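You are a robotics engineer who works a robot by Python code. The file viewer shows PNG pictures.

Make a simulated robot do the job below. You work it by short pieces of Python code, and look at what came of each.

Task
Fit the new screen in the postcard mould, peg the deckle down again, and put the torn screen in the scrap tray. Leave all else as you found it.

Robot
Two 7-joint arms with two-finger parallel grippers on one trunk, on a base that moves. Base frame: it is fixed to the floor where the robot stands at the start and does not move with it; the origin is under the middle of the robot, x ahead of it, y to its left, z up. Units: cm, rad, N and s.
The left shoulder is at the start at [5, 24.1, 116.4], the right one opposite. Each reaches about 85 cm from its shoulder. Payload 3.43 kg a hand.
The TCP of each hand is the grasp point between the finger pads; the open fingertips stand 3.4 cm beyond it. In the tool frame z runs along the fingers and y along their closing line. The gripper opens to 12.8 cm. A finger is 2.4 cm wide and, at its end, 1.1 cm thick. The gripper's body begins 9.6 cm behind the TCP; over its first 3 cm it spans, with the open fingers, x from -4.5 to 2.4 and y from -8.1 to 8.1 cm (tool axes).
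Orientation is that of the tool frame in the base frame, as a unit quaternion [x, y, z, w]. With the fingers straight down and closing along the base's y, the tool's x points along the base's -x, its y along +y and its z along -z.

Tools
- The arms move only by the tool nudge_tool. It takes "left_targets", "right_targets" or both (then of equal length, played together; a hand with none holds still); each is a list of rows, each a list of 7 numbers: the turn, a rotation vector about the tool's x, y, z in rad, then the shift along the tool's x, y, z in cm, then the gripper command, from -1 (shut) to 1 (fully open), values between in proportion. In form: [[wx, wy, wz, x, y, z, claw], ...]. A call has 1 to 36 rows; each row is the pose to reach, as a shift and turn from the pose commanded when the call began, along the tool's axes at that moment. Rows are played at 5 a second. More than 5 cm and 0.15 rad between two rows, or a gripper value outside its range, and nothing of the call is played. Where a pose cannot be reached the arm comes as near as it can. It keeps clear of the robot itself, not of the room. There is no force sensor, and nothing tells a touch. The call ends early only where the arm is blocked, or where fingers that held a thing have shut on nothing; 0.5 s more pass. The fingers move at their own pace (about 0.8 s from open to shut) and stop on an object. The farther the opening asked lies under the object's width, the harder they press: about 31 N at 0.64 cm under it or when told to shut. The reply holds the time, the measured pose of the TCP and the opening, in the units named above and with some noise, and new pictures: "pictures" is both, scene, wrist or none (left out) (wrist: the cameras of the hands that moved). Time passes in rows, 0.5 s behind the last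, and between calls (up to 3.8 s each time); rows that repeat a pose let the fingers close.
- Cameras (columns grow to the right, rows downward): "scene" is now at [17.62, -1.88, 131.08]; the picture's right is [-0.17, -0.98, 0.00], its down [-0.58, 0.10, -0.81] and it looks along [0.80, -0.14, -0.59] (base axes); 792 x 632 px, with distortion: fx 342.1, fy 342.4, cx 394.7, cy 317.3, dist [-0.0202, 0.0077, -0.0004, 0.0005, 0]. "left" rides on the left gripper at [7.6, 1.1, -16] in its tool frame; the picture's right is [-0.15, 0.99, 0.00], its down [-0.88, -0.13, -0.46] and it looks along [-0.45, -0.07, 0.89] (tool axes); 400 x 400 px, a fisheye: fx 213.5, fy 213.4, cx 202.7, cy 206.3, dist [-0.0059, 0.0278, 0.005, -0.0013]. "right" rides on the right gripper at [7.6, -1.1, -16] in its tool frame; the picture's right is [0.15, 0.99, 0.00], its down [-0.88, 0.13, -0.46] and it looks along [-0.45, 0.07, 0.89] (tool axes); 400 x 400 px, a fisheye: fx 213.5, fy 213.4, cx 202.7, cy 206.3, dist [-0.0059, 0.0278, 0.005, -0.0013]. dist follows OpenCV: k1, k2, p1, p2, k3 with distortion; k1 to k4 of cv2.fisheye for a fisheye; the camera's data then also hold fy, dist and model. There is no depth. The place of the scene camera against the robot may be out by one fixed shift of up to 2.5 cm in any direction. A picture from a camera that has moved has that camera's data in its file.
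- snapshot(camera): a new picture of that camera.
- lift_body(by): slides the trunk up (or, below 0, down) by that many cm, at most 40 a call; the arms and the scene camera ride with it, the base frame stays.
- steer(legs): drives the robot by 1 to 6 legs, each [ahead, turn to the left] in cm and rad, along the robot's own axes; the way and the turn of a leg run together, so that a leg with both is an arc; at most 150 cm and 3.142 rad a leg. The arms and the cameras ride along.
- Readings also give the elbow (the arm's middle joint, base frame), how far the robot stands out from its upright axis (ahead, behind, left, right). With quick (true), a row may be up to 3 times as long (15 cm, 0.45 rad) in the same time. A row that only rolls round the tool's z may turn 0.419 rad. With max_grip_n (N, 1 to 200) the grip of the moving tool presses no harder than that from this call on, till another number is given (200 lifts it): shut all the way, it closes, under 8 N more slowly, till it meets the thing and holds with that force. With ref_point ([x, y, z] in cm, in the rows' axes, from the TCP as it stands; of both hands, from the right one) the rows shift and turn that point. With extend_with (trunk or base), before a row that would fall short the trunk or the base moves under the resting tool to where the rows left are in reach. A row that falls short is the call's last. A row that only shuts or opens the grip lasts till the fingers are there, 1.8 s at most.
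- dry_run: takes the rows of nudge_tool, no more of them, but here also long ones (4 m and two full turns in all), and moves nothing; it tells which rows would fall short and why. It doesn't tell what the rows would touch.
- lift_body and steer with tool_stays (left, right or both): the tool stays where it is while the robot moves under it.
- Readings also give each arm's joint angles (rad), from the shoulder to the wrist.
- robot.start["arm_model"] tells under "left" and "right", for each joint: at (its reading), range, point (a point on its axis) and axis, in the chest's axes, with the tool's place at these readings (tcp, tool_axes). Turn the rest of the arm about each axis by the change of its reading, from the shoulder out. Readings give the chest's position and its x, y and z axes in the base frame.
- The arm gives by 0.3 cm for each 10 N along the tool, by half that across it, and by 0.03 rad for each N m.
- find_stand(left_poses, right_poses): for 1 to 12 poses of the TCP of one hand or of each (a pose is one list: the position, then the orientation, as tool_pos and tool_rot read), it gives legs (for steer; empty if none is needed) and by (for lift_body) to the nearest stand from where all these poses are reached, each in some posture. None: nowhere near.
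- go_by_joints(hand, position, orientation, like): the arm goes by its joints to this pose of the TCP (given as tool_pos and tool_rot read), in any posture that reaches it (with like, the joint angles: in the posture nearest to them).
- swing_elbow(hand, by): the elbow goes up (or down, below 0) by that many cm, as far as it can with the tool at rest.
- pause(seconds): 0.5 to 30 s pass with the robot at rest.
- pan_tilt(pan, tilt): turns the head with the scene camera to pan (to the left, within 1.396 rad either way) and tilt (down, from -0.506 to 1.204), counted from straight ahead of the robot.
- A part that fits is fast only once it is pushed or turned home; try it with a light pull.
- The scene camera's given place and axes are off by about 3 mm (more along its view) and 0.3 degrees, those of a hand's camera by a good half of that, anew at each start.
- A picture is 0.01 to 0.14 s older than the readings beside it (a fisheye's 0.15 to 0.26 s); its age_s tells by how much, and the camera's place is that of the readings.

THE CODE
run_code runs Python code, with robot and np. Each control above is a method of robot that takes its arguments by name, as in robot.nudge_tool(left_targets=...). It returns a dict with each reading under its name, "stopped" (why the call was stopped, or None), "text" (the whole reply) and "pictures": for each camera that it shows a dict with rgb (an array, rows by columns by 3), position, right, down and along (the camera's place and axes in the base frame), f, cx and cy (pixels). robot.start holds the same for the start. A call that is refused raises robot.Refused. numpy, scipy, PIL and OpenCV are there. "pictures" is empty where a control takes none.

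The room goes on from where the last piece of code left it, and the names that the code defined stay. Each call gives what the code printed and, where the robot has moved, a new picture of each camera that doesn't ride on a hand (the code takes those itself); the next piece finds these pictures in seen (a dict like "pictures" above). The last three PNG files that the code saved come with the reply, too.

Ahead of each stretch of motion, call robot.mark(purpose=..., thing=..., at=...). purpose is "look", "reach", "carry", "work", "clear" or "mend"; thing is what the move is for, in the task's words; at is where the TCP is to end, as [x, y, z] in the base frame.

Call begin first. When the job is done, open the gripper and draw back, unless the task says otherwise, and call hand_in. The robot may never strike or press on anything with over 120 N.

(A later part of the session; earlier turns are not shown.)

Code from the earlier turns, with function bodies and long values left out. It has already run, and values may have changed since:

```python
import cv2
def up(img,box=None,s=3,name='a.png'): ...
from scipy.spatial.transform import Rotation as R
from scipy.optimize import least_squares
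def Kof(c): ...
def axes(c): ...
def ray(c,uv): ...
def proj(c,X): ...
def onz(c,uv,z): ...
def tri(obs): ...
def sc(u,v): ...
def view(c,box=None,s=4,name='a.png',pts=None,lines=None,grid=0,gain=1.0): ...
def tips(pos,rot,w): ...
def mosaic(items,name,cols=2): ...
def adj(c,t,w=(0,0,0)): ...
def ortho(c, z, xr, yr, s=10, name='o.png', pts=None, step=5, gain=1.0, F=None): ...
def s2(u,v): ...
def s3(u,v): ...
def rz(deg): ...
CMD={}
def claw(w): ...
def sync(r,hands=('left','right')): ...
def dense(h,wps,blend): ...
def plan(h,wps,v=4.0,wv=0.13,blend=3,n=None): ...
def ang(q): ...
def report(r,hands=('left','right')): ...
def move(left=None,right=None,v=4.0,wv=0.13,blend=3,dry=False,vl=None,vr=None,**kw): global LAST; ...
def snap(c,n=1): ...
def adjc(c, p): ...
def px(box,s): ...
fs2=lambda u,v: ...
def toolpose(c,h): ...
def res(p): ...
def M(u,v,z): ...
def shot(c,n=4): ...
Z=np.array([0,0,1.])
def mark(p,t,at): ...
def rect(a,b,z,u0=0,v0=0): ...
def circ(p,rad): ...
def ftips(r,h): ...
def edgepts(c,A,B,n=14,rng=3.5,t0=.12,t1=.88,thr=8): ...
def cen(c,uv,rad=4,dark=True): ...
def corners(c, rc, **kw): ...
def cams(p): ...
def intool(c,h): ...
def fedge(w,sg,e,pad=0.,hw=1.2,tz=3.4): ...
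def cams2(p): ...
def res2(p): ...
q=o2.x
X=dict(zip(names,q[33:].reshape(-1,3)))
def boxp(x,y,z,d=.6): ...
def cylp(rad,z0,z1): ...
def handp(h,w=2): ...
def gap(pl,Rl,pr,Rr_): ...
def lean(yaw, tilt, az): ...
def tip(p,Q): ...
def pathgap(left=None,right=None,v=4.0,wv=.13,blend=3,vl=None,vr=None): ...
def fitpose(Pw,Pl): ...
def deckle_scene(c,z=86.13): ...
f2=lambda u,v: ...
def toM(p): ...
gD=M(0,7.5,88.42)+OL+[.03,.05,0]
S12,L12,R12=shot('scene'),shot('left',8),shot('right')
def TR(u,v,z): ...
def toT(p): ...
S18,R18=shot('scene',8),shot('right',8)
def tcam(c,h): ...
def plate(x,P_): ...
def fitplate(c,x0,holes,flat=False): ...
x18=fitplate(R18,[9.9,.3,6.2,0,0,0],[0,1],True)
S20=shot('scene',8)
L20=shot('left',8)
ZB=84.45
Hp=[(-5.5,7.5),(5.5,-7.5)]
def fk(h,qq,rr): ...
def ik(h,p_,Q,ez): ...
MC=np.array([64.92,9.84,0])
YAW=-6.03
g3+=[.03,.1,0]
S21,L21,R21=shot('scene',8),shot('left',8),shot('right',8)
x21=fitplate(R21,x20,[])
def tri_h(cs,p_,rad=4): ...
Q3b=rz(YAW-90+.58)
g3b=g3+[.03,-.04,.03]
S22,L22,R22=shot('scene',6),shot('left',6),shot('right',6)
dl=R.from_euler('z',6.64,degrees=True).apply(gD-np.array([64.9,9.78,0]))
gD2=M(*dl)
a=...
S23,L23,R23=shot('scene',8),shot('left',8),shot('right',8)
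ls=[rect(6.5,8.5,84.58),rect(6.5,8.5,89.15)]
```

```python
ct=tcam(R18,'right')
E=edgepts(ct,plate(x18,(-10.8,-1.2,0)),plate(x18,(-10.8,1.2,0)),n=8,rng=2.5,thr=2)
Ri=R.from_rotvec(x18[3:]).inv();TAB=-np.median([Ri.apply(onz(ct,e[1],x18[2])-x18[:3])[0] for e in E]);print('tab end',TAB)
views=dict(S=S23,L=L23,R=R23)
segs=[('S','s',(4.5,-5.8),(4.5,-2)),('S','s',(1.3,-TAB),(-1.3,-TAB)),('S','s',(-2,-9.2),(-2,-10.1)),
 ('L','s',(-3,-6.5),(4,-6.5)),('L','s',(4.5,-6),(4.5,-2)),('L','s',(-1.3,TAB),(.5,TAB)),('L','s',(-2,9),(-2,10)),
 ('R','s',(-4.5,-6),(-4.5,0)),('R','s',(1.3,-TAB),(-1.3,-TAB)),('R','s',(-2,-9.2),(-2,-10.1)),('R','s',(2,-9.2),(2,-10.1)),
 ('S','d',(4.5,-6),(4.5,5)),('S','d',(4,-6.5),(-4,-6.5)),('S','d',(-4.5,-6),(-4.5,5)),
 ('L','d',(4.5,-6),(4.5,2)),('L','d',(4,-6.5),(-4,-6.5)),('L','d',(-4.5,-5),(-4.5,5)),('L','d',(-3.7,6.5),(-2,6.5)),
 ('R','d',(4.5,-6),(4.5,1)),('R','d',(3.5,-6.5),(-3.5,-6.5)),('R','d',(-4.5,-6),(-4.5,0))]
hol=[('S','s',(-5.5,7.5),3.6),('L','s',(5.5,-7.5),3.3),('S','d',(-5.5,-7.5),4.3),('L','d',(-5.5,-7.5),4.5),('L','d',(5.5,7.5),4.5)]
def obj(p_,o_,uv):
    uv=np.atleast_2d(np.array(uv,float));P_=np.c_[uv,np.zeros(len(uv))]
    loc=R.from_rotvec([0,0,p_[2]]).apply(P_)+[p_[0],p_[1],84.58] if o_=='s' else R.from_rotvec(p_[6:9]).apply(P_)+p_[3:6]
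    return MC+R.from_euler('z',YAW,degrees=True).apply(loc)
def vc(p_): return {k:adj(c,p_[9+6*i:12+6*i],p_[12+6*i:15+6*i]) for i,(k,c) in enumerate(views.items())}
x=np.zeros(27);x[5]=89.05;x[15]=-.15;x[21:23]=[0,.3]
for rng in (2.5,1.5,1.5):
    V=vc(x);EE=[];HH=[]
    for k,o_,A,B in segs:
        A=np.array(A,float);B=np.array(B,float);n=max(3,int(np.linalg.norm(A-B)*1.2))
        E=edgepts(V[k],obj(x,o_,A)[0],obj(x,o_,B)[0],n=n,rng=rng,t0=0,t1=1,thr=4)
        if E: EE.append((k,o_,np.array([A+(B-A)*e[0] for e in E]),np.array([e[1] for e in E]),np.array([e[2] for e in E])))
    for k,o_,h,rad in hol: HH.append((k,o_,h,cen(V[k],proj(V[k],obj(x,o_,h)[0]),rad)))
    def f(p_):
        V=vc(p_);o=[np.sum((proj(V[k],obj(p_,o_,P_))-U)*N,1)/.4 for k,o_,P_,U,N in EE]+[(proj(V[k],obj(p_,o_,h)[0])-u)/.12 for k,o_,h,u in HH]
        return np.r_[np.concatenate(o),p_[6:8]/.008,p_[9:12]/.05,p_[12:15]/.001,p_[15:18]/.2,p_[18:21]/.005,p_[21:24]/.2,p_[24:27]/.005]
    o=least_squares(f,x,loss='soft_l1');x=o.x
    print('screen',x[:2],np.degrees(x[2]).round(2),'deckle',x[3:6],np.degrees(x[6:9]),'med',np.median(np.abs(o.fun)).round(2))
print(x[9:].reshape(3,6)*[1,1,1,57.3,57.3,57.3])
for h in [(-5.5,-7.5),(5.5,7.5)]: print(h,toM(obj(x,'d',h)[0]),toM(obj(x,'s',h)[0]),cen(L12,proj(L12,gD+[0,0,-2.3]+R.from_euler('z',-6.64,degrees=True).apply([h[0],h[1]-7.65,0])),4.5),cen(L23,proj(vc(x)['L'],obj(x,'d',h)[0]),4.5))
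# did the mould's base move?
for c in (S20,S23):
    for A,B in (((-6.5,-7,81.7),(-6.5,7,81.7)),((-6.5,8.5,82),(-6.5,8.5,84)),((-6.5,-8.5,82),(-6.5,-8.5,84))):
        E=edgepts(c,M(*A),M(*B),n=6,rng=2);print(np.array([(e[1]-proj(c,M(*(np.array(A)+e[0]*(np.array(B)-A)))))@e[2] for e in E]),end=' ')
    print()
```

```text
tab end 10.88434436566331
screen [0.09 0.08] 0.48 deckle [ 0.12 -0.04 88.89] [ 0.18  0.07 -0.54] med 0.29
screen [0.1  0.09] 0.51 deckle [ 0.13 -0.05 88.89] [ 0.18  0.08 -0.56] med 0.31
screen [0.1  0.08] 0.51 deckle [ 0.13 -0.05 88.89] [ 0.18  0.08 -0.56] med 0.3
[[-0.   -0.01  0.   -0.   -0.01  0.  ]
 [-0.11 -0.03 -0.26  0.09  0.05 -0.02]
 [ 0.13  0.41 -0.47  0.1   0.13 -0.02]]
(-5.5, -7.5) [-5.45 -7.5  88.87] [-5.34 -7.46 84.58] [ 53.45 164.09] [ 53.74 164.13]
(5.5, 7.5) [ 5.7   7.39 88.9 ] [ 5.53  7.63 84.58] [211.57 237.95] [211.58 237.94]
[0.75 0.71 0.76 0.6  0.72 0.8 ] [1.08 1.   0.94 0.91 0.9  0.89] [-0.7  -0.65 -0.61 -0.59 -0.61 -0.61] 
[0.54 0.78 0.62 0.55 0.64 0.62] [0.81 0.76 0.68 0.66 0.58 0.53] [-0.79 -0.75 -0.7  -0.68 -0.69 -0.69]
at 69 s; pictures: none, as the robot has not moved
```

```python
gD3=gD2+M(-.15,.09,0)-MC
r=move(left=[(gD3+2.3*Z,rz(-5.3),0),(gD3+1.6*Z,None,0)],v=.5,blend=.1)
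S24,L24,R24=shot('scene',8),shot('left',8),shot('right',8)
def fitDS(x,segs,hol,prior=None):
    for rng in (2.5,1.5,1.5):
        V=vc(x);EE=[];HH=[]
        for k,o_,A,B in segs:
            A=np.array(A,float);B=np.array(B,float);n=max(3,int(np.linalg.norm(A-B)*1.2))
            E=edgepts(V[k],obj(x,o_,A)[0],obj(x,o_,B)[0],n=n,rng=rng,t0=0,t1=1,thr=4)
            if E: EE.append((k,o_,np.array([A+(B-A)*e[0] for e in E]),np.array([e[1] for e in E]),np.array([e[2] for e in E])))
        for k,o_,h,rad in hol: HH.append((k,o_,h,cen(V[k],proj(V[k],obj(x,o_,h)[0]),rad)))
        def f(p_):
            V=vc(p_);o=[np.sum((proj(V[k],obj(p_,o_,P_))-U)*N,1)/.4 for k,o_,P_,U,N in EE]+[(proj(V[k],obj(p_,o_,h)[0])-u)/.12 for k,o_,h,u in HH]
            return np.r_[np.concatenate(o),p_[6:8]/.008,p_[9:12]/.05,p_[12:15]/.001,p_[15:18]/.2,p_[18:21]/.005,p_[21:24]/.2,p_[24:27]/.005,(p_[:3]-prior)/[.02,.02,.001]]
        o=least_squares(f,x,loss='soft_l1');x=o.x
    print('screen',x[:2],np.degrees(x[2]).round(2),'deckle',x[3:6],np.degrees(x[6:9]),'med',np.median(np.abs(o.fun)).round(2))
    print(x[9:].reshape(3,6)*[1,1,1,57.3,57.3,57.3])
    for h in [(-5.5,-7.5),(5.5,7.5)]: print(h,toM(obj(x,'d',h)[0]),toM(obj(x,'s',h)[0]))
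    return x
x23=x.copy();views=dict(S=S24,L=L24,R=R24);x0=x23.copy();x0[3:6]=[.06,.04,87.55];x0[8]=.002
x24=fitDS(x0,segs,hol[2:],x23[:3])
V=vc(x24);ls=[obj(x24,'d',[(4.5,6.5),(4.5,-6.5),(-4.5,-6.5),(-4.5,6.5),(4.5,6.5)]),obj(x24,'s',[(4.5,6.5),(4.5,-6.5),(-4.5,-6.5),(-4.5,6.5),(4.5,6.5)])]
mosaic([dict(c=V['L'],box=(30,80,260,280),s=4,lines=ls),dict(c=V['R'],box=(110,0,340,200),s=4,lines=ls)],'r.png')
view(S24,(275,260,455,405),8,'s.png',lines=ls)
```

```text
t 70.1 stopped None
left [65.6  17.45 89.99] ang [-5.39  0.01 -0.23] w 1.94 cmd [65.54 17.6  90.02] elbow [56.03, 45.95, 115.2] q [1.527, 0.553, -1.609, 1.85, -1.625, 1.518, -1.92]
screen [0.09 0.09] 0.51 deckle [ 0.16  0.08 87.45] [0.17 0.19 0.45] med 0.31
[[ 0.03 -0.01 -0.01 -0.02 -0.02  0.01]
 [ 0.07 -0.14 -0.2  -0.13 -0.19 -0.17]
 [ 0.08  0.06 -0.22 -0.    0.1  -0.07]]
(-5.5, -7.5) [-5.28 -7.46 87.45] [-5.34 -7.46 84.58]
(5.5, 7.5) [ 5.6   7.62 87.45] [ 5.52  7.63 84.58]
at 70 s; pictures: scene, r.png, s.png
```

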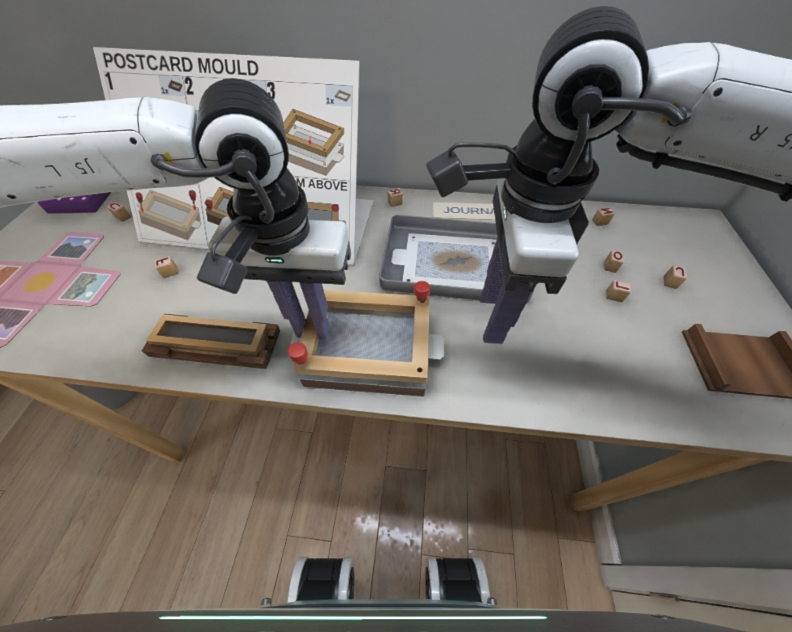

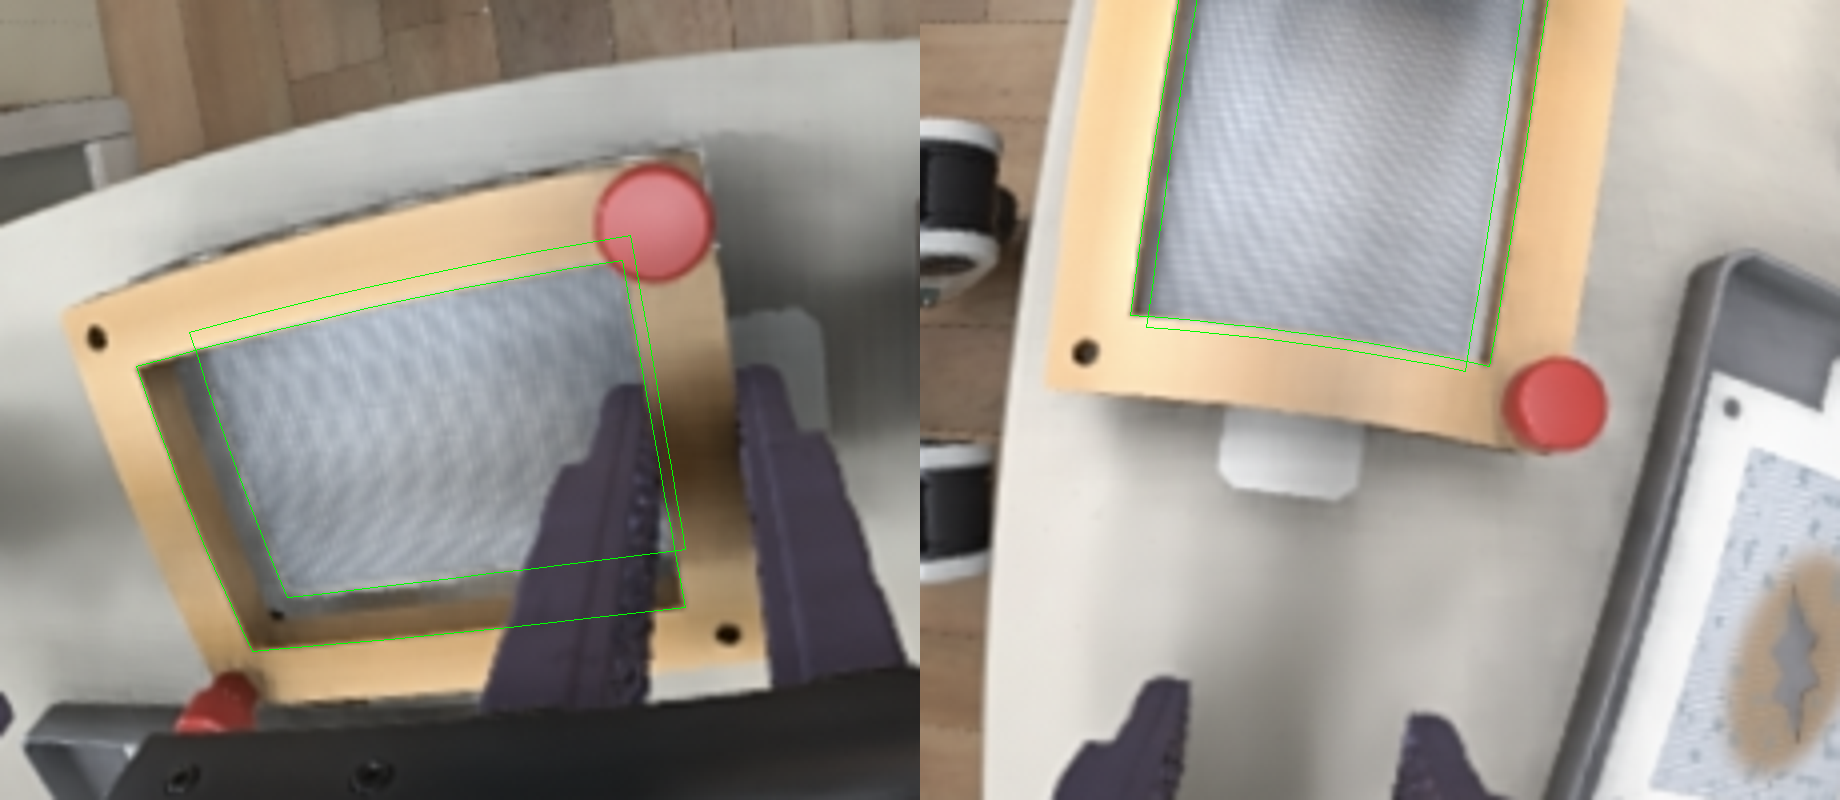

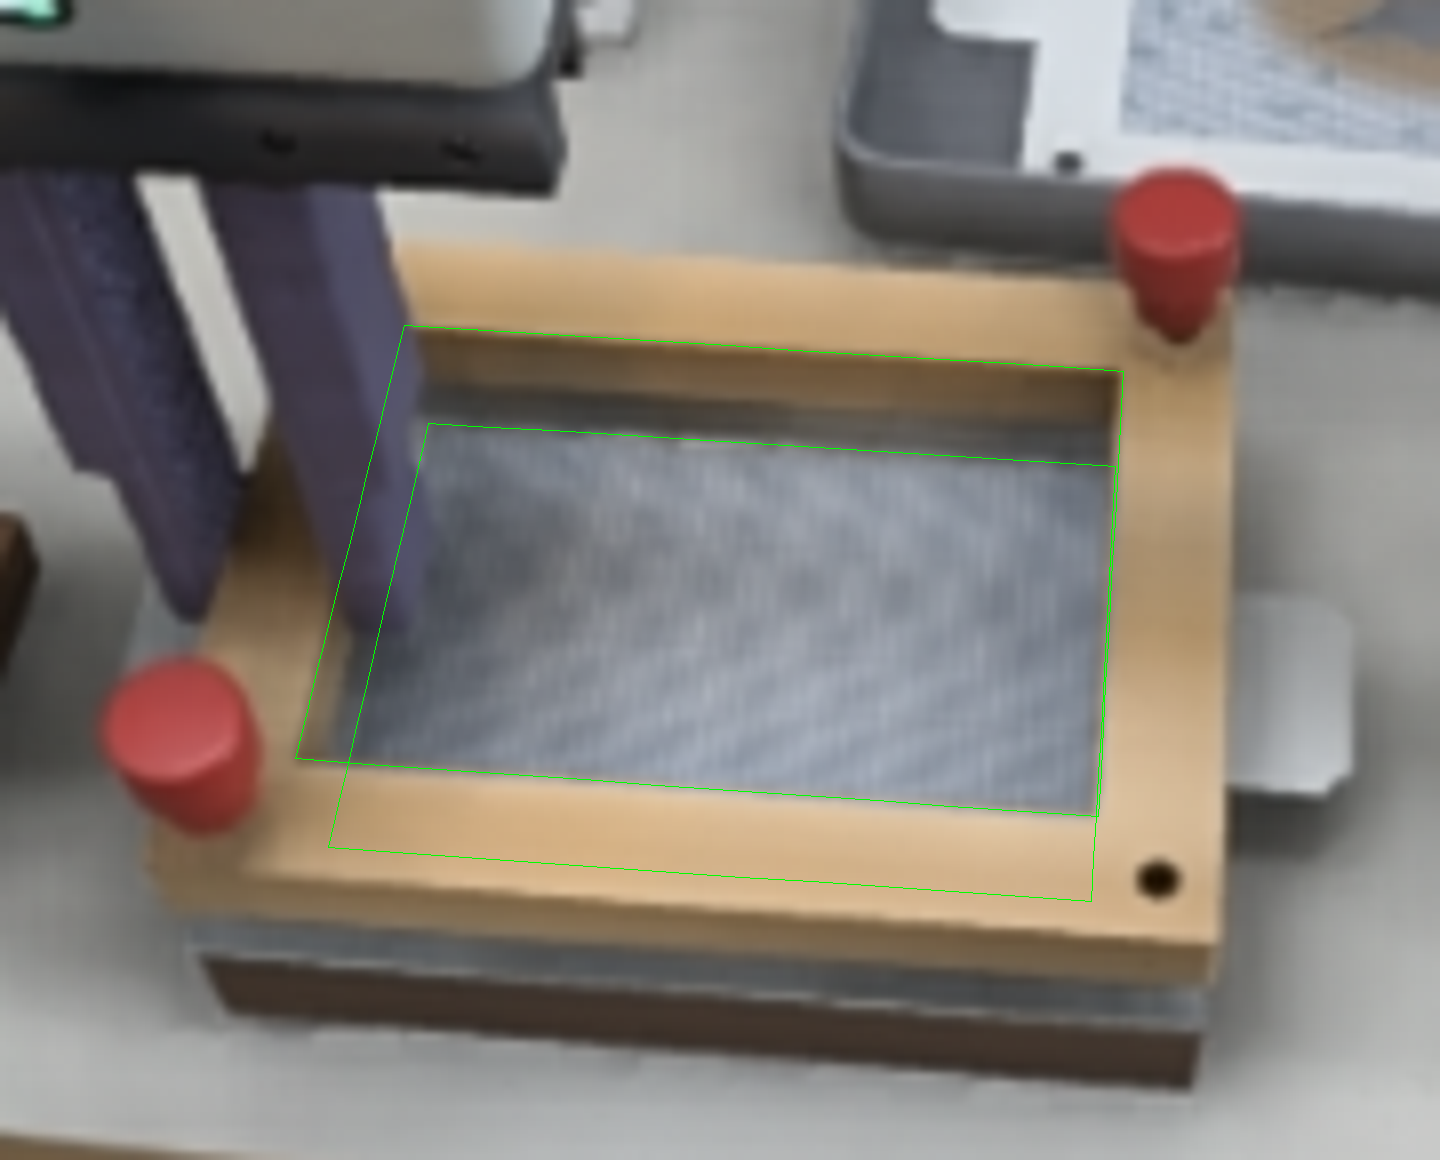

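```python
gD4=gD3+M(-.09,-.02,0)-MC
r=move(left=[(gD4+1.2*Z,rz(-5.4),0),(gD4+.03*Z,None,0)],v=.42,blend=.1)
S25,L25,R25=shot('scene',8),shot('left',8),shot('right',8)
views=dict(S=S25,L=L25,R=R25);x0=x24.copy();x0[5]=86.1
segs2=[s for s in segs if s[1]=='d' or abs(s[2][1])>8.5]
x25=fitDS(x0,segs2,hol[3:],x23[:3])
mosaic([dict(c=L25,box=(30,80,260,280),s=4),dict(c=R25,box=(110,0,340,200),s=4)],'r.png')
mosaic([dict(c=c,box=(275,265,455,405),s=5) for c in (S12,S25)],'s.png')
```

```text
t 71.3 stopped None
left [65.51 17.48 88.36] ang [-5.39  0.01 -0.23] w 1.94 cmd [65.45 17.59 88.45] elbow [55.97, 45.88, 114.76] q [1.501, 0.548, -1.625, 1.845, -1.653, 1.496, -1.922]
screen [0.09 0.09] 0.51 deckle [ 0.15  0.03 86.13] [-0.04  0.28  0.36] med 0.23
[[ 0.06 -0.02  0.02 -0.08 -0.02  0.  ]
 [ 0.04 -0.02 -0.17  0.08  0.11  0.03]
 [ 0.04  0.04  0.01 -0.1   0.07 -0.27]]
(-5.5, -7.5) [-5.31 -7.51 86.17] [-5.34 -7.46 84.58]
(5.5, 7.5) [ 5.6   7.56 86.1 ] [ 5.52  7.64 84.58]
at 71 s; pictures: scene, r.png, s.png
```

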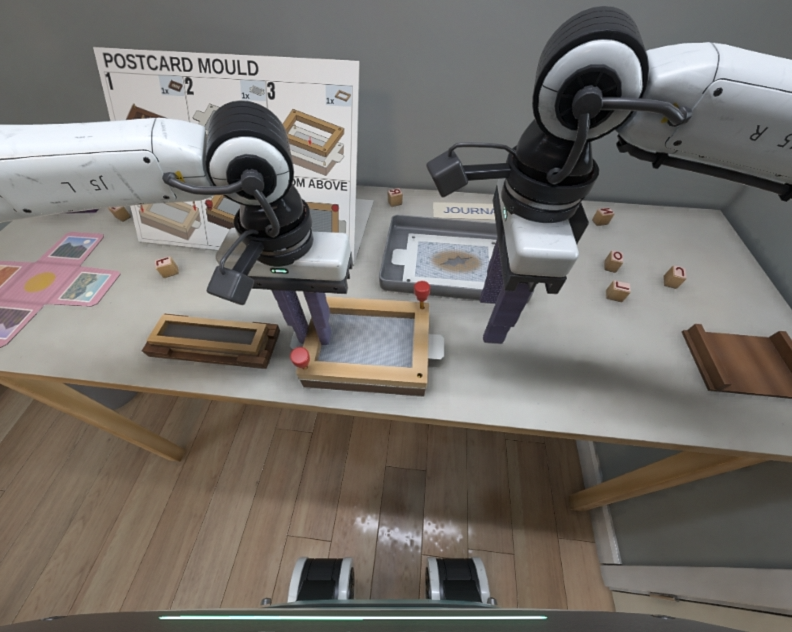

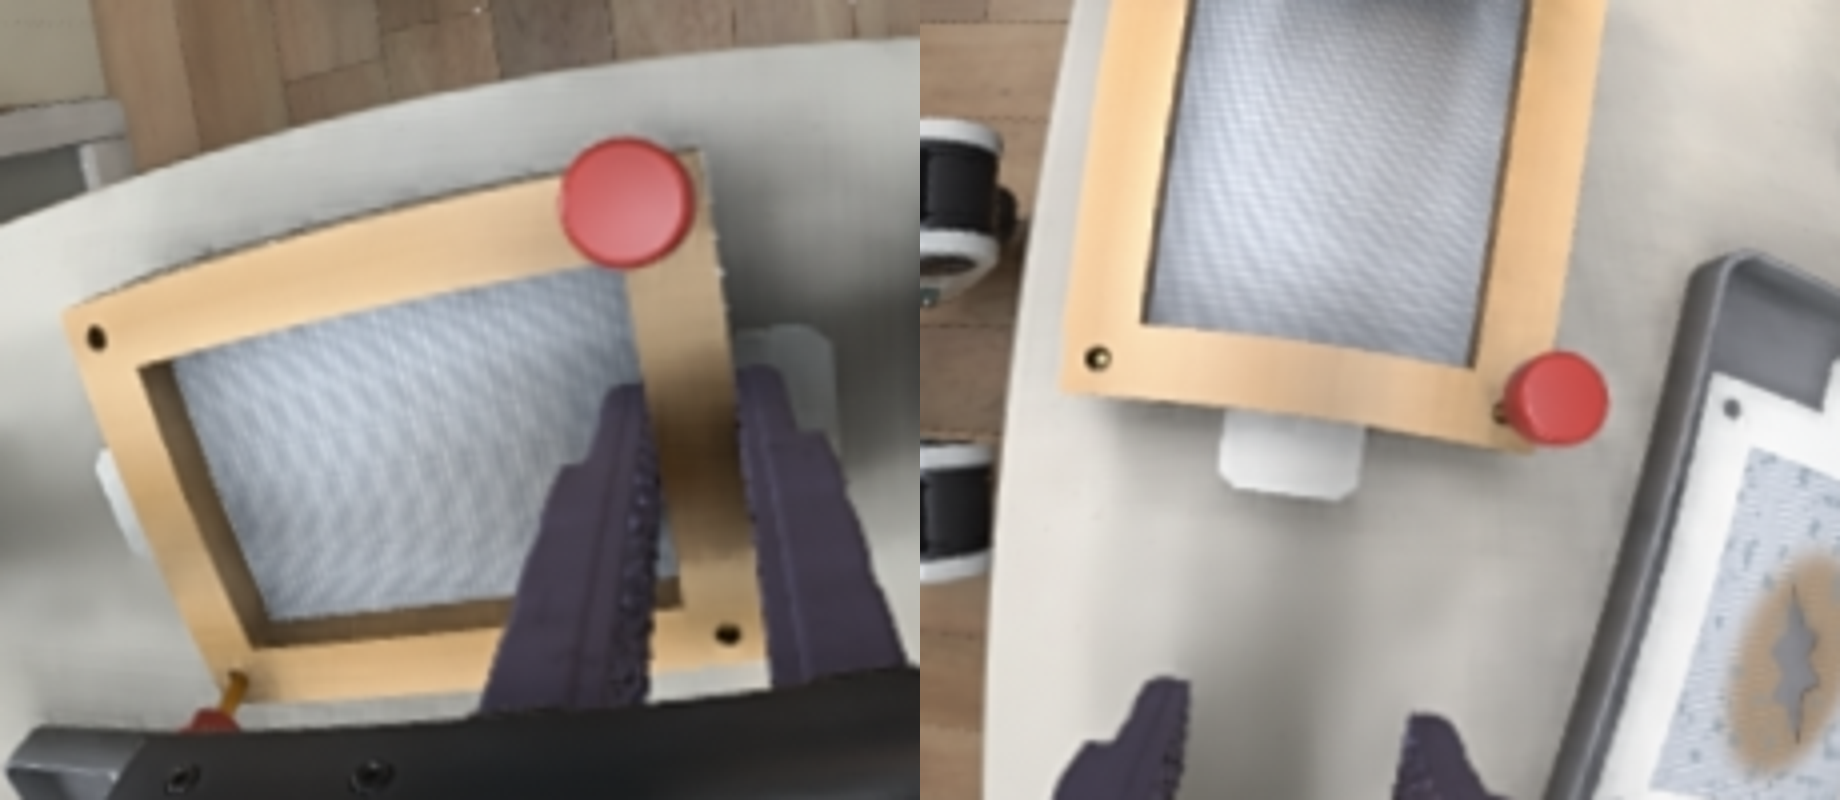

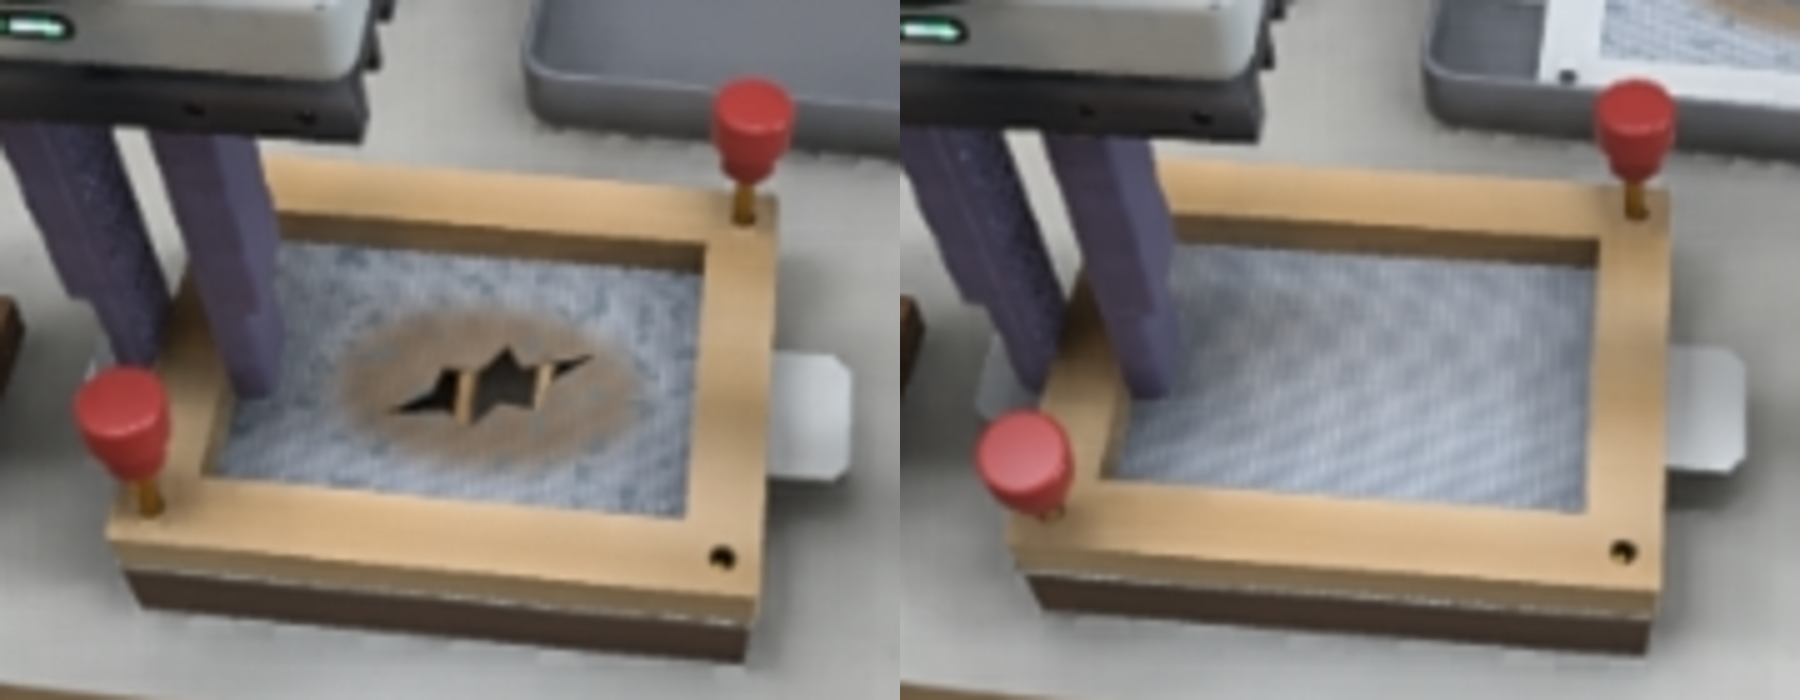

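```python
def redness(c):
    I=np.asarray(c['rgb'],float);return (I[...,0]-I[...,1])/(I[...,0]+I[...,1]+10)-(I[...,1]-I[...,2])/(I[...,1]+I[...,2]+10)
def knobpts(T,ax,g):
    e1=np.cross(ax,[1,0,0]);e1/=np.linalg.norm(e1);e2=np.cross(ax,e1);t=np.linspace(0,2*np.pi,48,endpoint=False)[:,None]
    return np.vstack([T-ax*d+rad*(np.cos(t)*e1+np.sin(t)*e2) for d,rad in ((0,g-.12),(.12,g),(1.4,g),(2.37,.72))])
DIRS=np.c_[np.cos(np.linspace(0,2*np.pi,24,endpoint=False)),np.sin(np.linspace(0,2*np.pi,24,endpoint=False))]
def support(c,uv):
    s=6;u0,v0=max(0,int(uv[0])-28),max(0,int(uv[1])-28);m=cv2.resize(redness(c)[v0:v0+56,u0:u0+56].astype(np.float32),None,fx=s,fy=s,interpolation=cv2.INTER_CUBIC)>.13
    n,lab,stt,ce=cv2.connectedComponentsWithStats(m.astype(np.uint8));i=1+np.argmax(stt[1:,4]);V_,U_=np.nonzero(lab==i)
    return (np.c_[(U_+.5)/s-.5+u0,(V_+.5)/s-.5+v0]@DIRS.T).max(0)
def fitpeg(cs,H,T0,free=False):
    sp=[support(c,proj(c,T0)) for c in cs]
    def axis(T):
        d=T-H;l=np.linalg.norm(d[:2]);d=d-np.r_[d[:2]/max(l,1e-6)*min(.12,l*.17),0];return d/np.linalg.norm(d)
    f=lambda p_:np.r_[np.concatenate([(proj(c,knobpts(p_[:3],axis(p_[:3]),p_[3]))@DIRS.T).max(0)-s for c,s in zip(cs,sp)])/.4,(p_[3]-1.12)/.03]
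    o=least_squares(f,np.r_[T0,1.1],loss='soft_l1');T=o.x[:3];ax=axis(T)
    print('top',toM(T),'rel',toM(T)-toM(H),'lean',np.degrees(np.arccos(ax[2])).round(1),'r',o.x[3].round(2),'res',(np.abs(o.fun).mean()*.4).round(2));return T,ax
V=vc(x25);hN=obj(x25,'d',(-5.5,7.5))[0];hF=obj(x25,'d',(5.5,-7.5))[0]
TN,aN=fitpeg([V['S'],V['L']],hN,hN+4.4*Z);TF,aF=fitpeg([V['S'],V['R']],hF,hF+4.4*Z)
print('at the start');C=cams2(q)
fitpeg([C['S'],C['L'],C['R']],np.array([60.31,17.97,86.12]),X['pegN']);fitpeg([C['S'],C['L'],C['R']],np.array([69.47,1.76,86.12]),X['pegF'])
mosaic([dict(c=V[k],box=tuple(int(z) for z in np.r_[proj(V[k],T)-25,proj(V[k],T)+25]),s=8,pts=knobpts(T,ax,1.1)[::6]) for k,T,ax in (('S',TN,aN),('L',TN,aN),('S',TF,aF),('R',TF,aF))],'m.png',cols=4)
```

```text
top [-6.09  7.13 90.56] rel [-0.69 -0.36  4.41] lean 8.5 r 1.09 res 0.38
top [ 5.93 -7.03 90.76] rel [0.23 0.41 4.65] lean 4.8 r 1.08 res 0.33
at the start
top [-5.42  7.63 88.61] rel [0.02 0.03 2.49] lean 0.7 r 1.04 res 0.25
top [ 5.46 -7.62 88.7 ] rel [ 0.08 -0.06  2.58] lean 1.9 r 1.06 res 0.27
at 71 s; pictures: m.png
```

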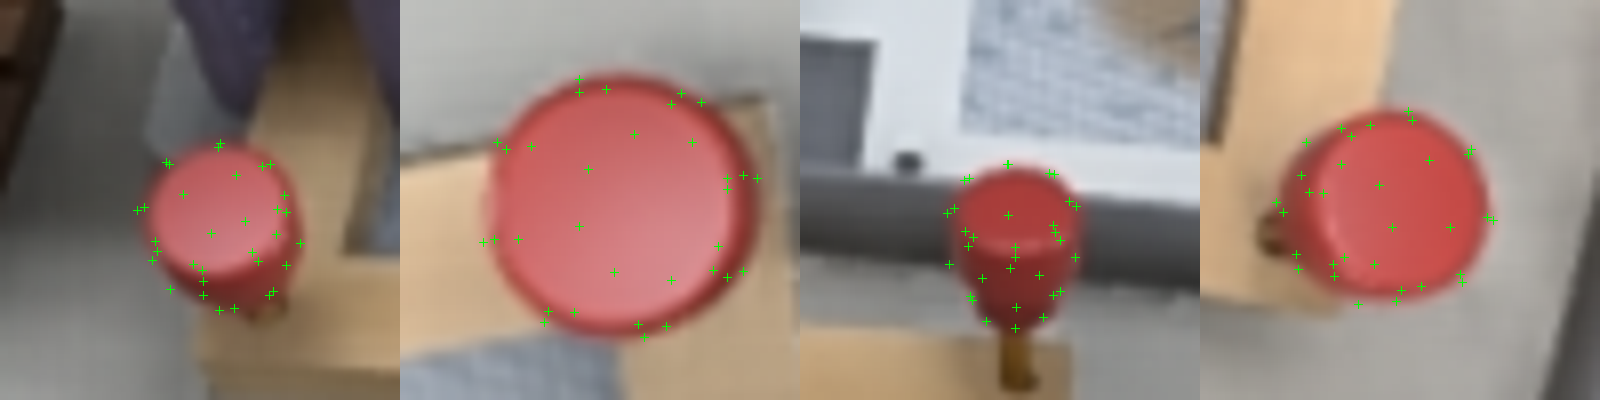

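```python
def along(ax,yaw):
    w=np.cross(Z,ax);return R.from_rotvec(w/max(np.linalg.norm(w),1e-9)*np.arccos(ax[2]))*rz(yaw)
OL=np.array([-.03,.18,0]);OR=np.array([.03,.12,-.08])
a=dict(left=[(gD4+7.3*Z,None,4.2),(TN+aN*5.4+OL,along(aN,-5.4),4.2),(TN+aN*4.2+OL,None,4.0)],
       right=[(TF+aF*5.6+OR+[0,-1,0],along(aF,-96),4.2),(TF+aF*4.2+OR,None,4.0)],v=2.5,blend=1.2)
pathgap(**a);d=move(dry=True,**a)
if 'every row is in reach' in d['text']:
    mark('clear','deckle',gD4+7.3*Z)
    r=move(left=[(None,None,3.8)])
    mark('reach','pegs of the deckle',TF+aF*1.8)
    r=move(**a)
    S26,L26,R26=shot('scene',6),shot('left',6),shot('right',6)
    mosaic([dict(c=L26,box=(50,100,280,300),s=4),dict(c=R26,box=(70,30,300,230),s=4)],'r.png')
    view(S26,(260,250,470,410),6,'s.png')
```

```text
gaps [6.1 4.2 2.4 1.4 4.  4.7 4.5]
left lowest [86.2 88.6 91.  92.3 92.3 92.1 91.1]
right lowest [90.8 91.2 91.6 92.  92.4 92.1 91.3]
7 rows every row is in reach
t 72.2 stopped None
left [65.5  17.26 88.3 ] ang [-5.39  0.01 -0.23] w 3.8 cmd [65.45 17.59 88.45] elbow [55.9, 45.92, 114.46] q [1.499, 0.548, -1.627, 1.845, -1.655, 1.494, -1.922]
t 74.3 stopped None
left [58.95 17.36 94.71] ang [-5.2  -7.95  2.97] w 3.89 cmd [59.   17.52 94.71] elbow [55.77, 46.13, 118.86] q [1.658, 0.559, -1.599, 2.185, -1.634, 1.606, -1.595]
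right [70.32  2.66 94.93] ang [-95.83   2.8   -3.92] w 3.99 cmd [70.31  2.63 94.86] elbow [58.09, -22.46, 116.22] q [1.559, 0.251, -1.491, 1.442, -1.574, 1.726, -0.291]
at 74 s; pictures: scene, r.png, s.png
```

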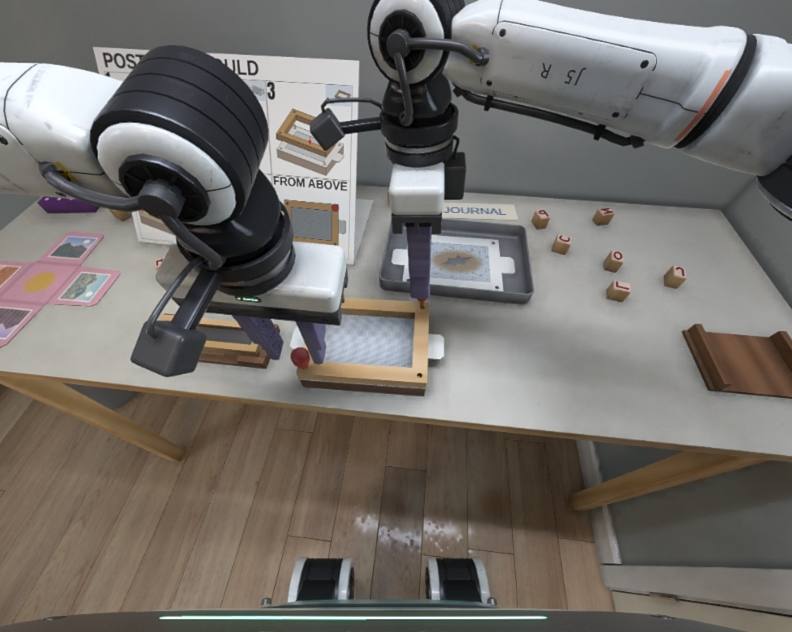

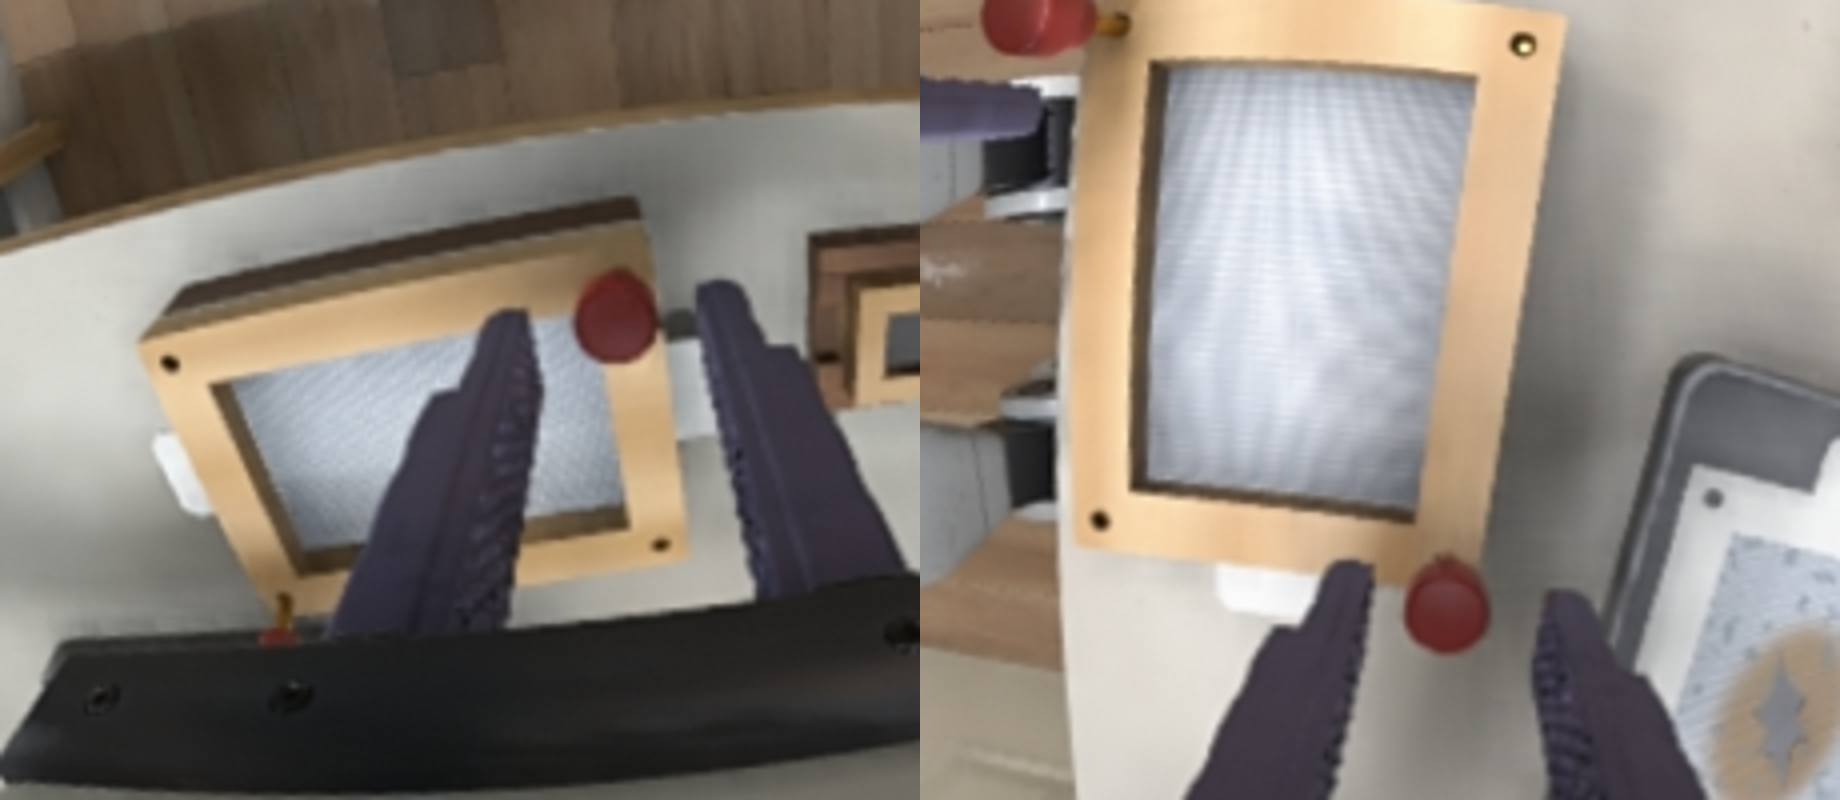

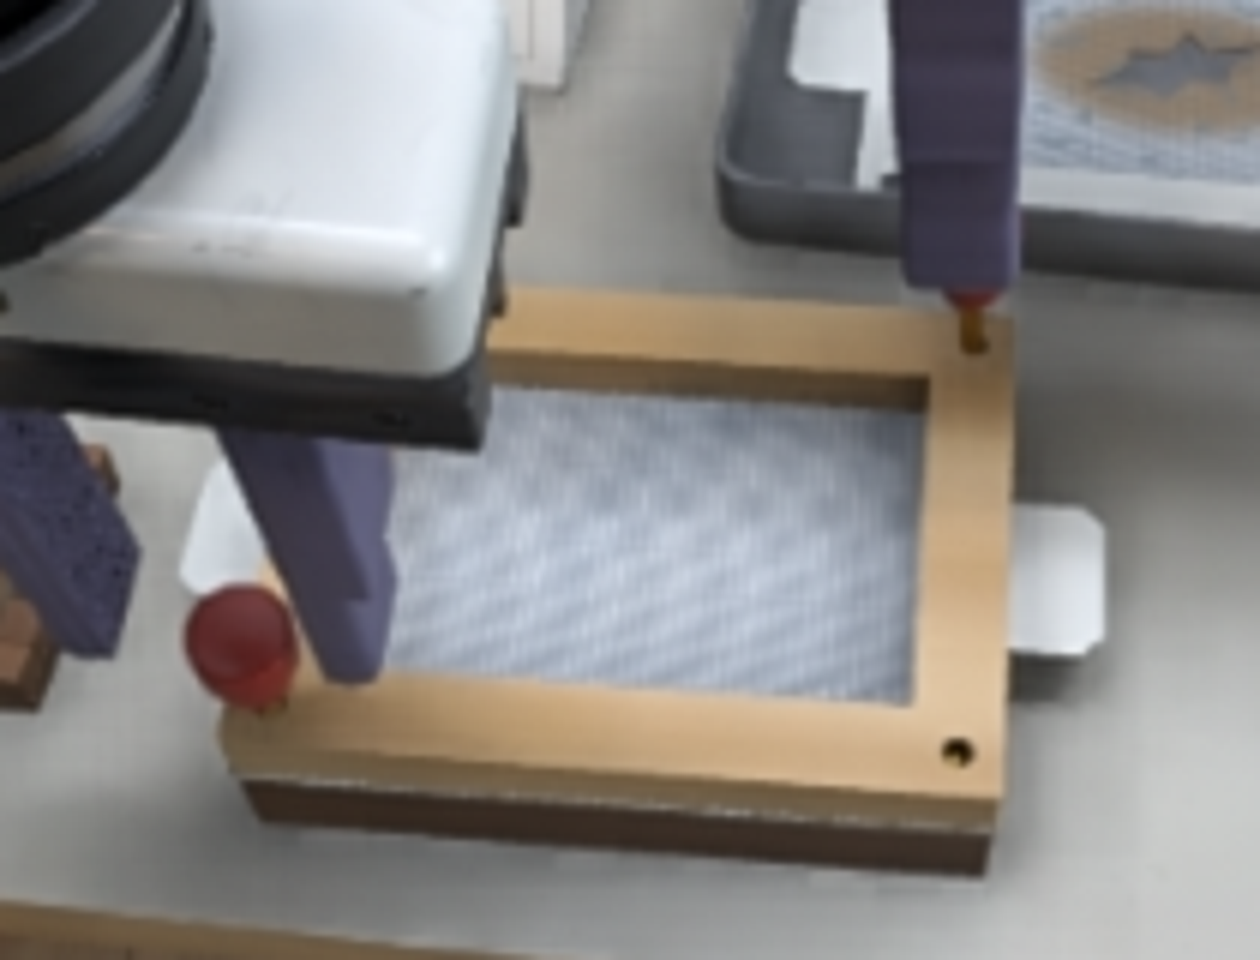

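```python
def knob_in_tool(c,h,z):
    ct=tcam(c,h);T0=np.array([0,0,z]);sp=support(ct,proj(ct,T0))
    f=lambda p_:((proj(ct,knobpts(np.r_[p_[:2],z],np.array([0,0,-1.]),p_[2]))@DIRS.T).max(0)-sp)/.4
    o=least_squares(f,[0,0,1.1],loss='soft_l1');print(h,'knob',o.x,(np.abs(o.fun).mean()*.4).round(2));return o.x
kL=knob_in_tool(L26,'left',4.2);kR=knob_in_tool(R26,'right',4.2)
assert abs(kL[:2]).max()<.5 and abs(kR[:2]).max()<.5
tL=CMD['left']['p']+CMD['left']['R'].apply([kL[0]*.7,kL[1],2.4]);tR=CMD['right']['p']+CMD['right']['R'].apply([kR[0]*.7,kR[1],2.4])
r=move(left=[(tL,None,3.4)],right=[(tR,None,3.4)],v=1.2)
r=move(left=[(None,None,0)],right=[(None,None,0)])
S27,L27,R27=shot('scene',6),shot('left',6),shot('right',6)
kL=knob_in_tool(L27,'left',1.8);kR=knob_in_tool(R27,'right',1.8)
mosaic([dict(c=L27,box=(50,100,280,300),s=4),dict(c=R27,box=(70,10,300,210),s=4)],'r.png')
view(S27,(260,250,470,410),6,'s.png')
```

```text
left knob [ 0.02 -0.05  1.02] 0.23
right knob [-0.27 -0.15  1.03] 0.18
t 75.4 stopped None
left [59.38 17.47 92.19] ang [-5.2  -7.83  2.98] w 3.52 cmd [59.31 17.6  92.34] elbow [55.84, 46.24, 117.25] q [1.613, 0.56, -1.639, 2.178, -1.702, 1.574, -1.599]
right [69.94  2.2  92.63] ang [-95.83   2.8   -3.92] w 3.39 cmd [70.02  2.3  92.49] elbow [58.01, -23.52, 114.79] q [1.522, 0.269, -1.513, 1.47, -1.602, 1.691, -0.281]
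t 76.2 stopped None
left [59.38 17.48 92.17] ang [-5.19 -7.84  3.09] w 2.02 cmd [59.31 17.6  92.34] elbow [55.93, 45.99, 117.32] q [1.613, 0.559, -1.639, 2.178, -1.702, 1.574, -1.599]
right [69.94  2.2  92.63] ang [-95.83   2.8   -3.92] w 2.02 cmd [70.02  2.3  92.49] elbow [58.01, -23.52, 114.79] q [1.522, 0.269, -1.513, 1.47, -1.602, 1.691, -0.281]
left knob [-0.52  0.05  1.69] 2.09
right knob [-0.78  0.79  1.88] 3.84
at 76 s; pictures: scene, r.png, s.png
```

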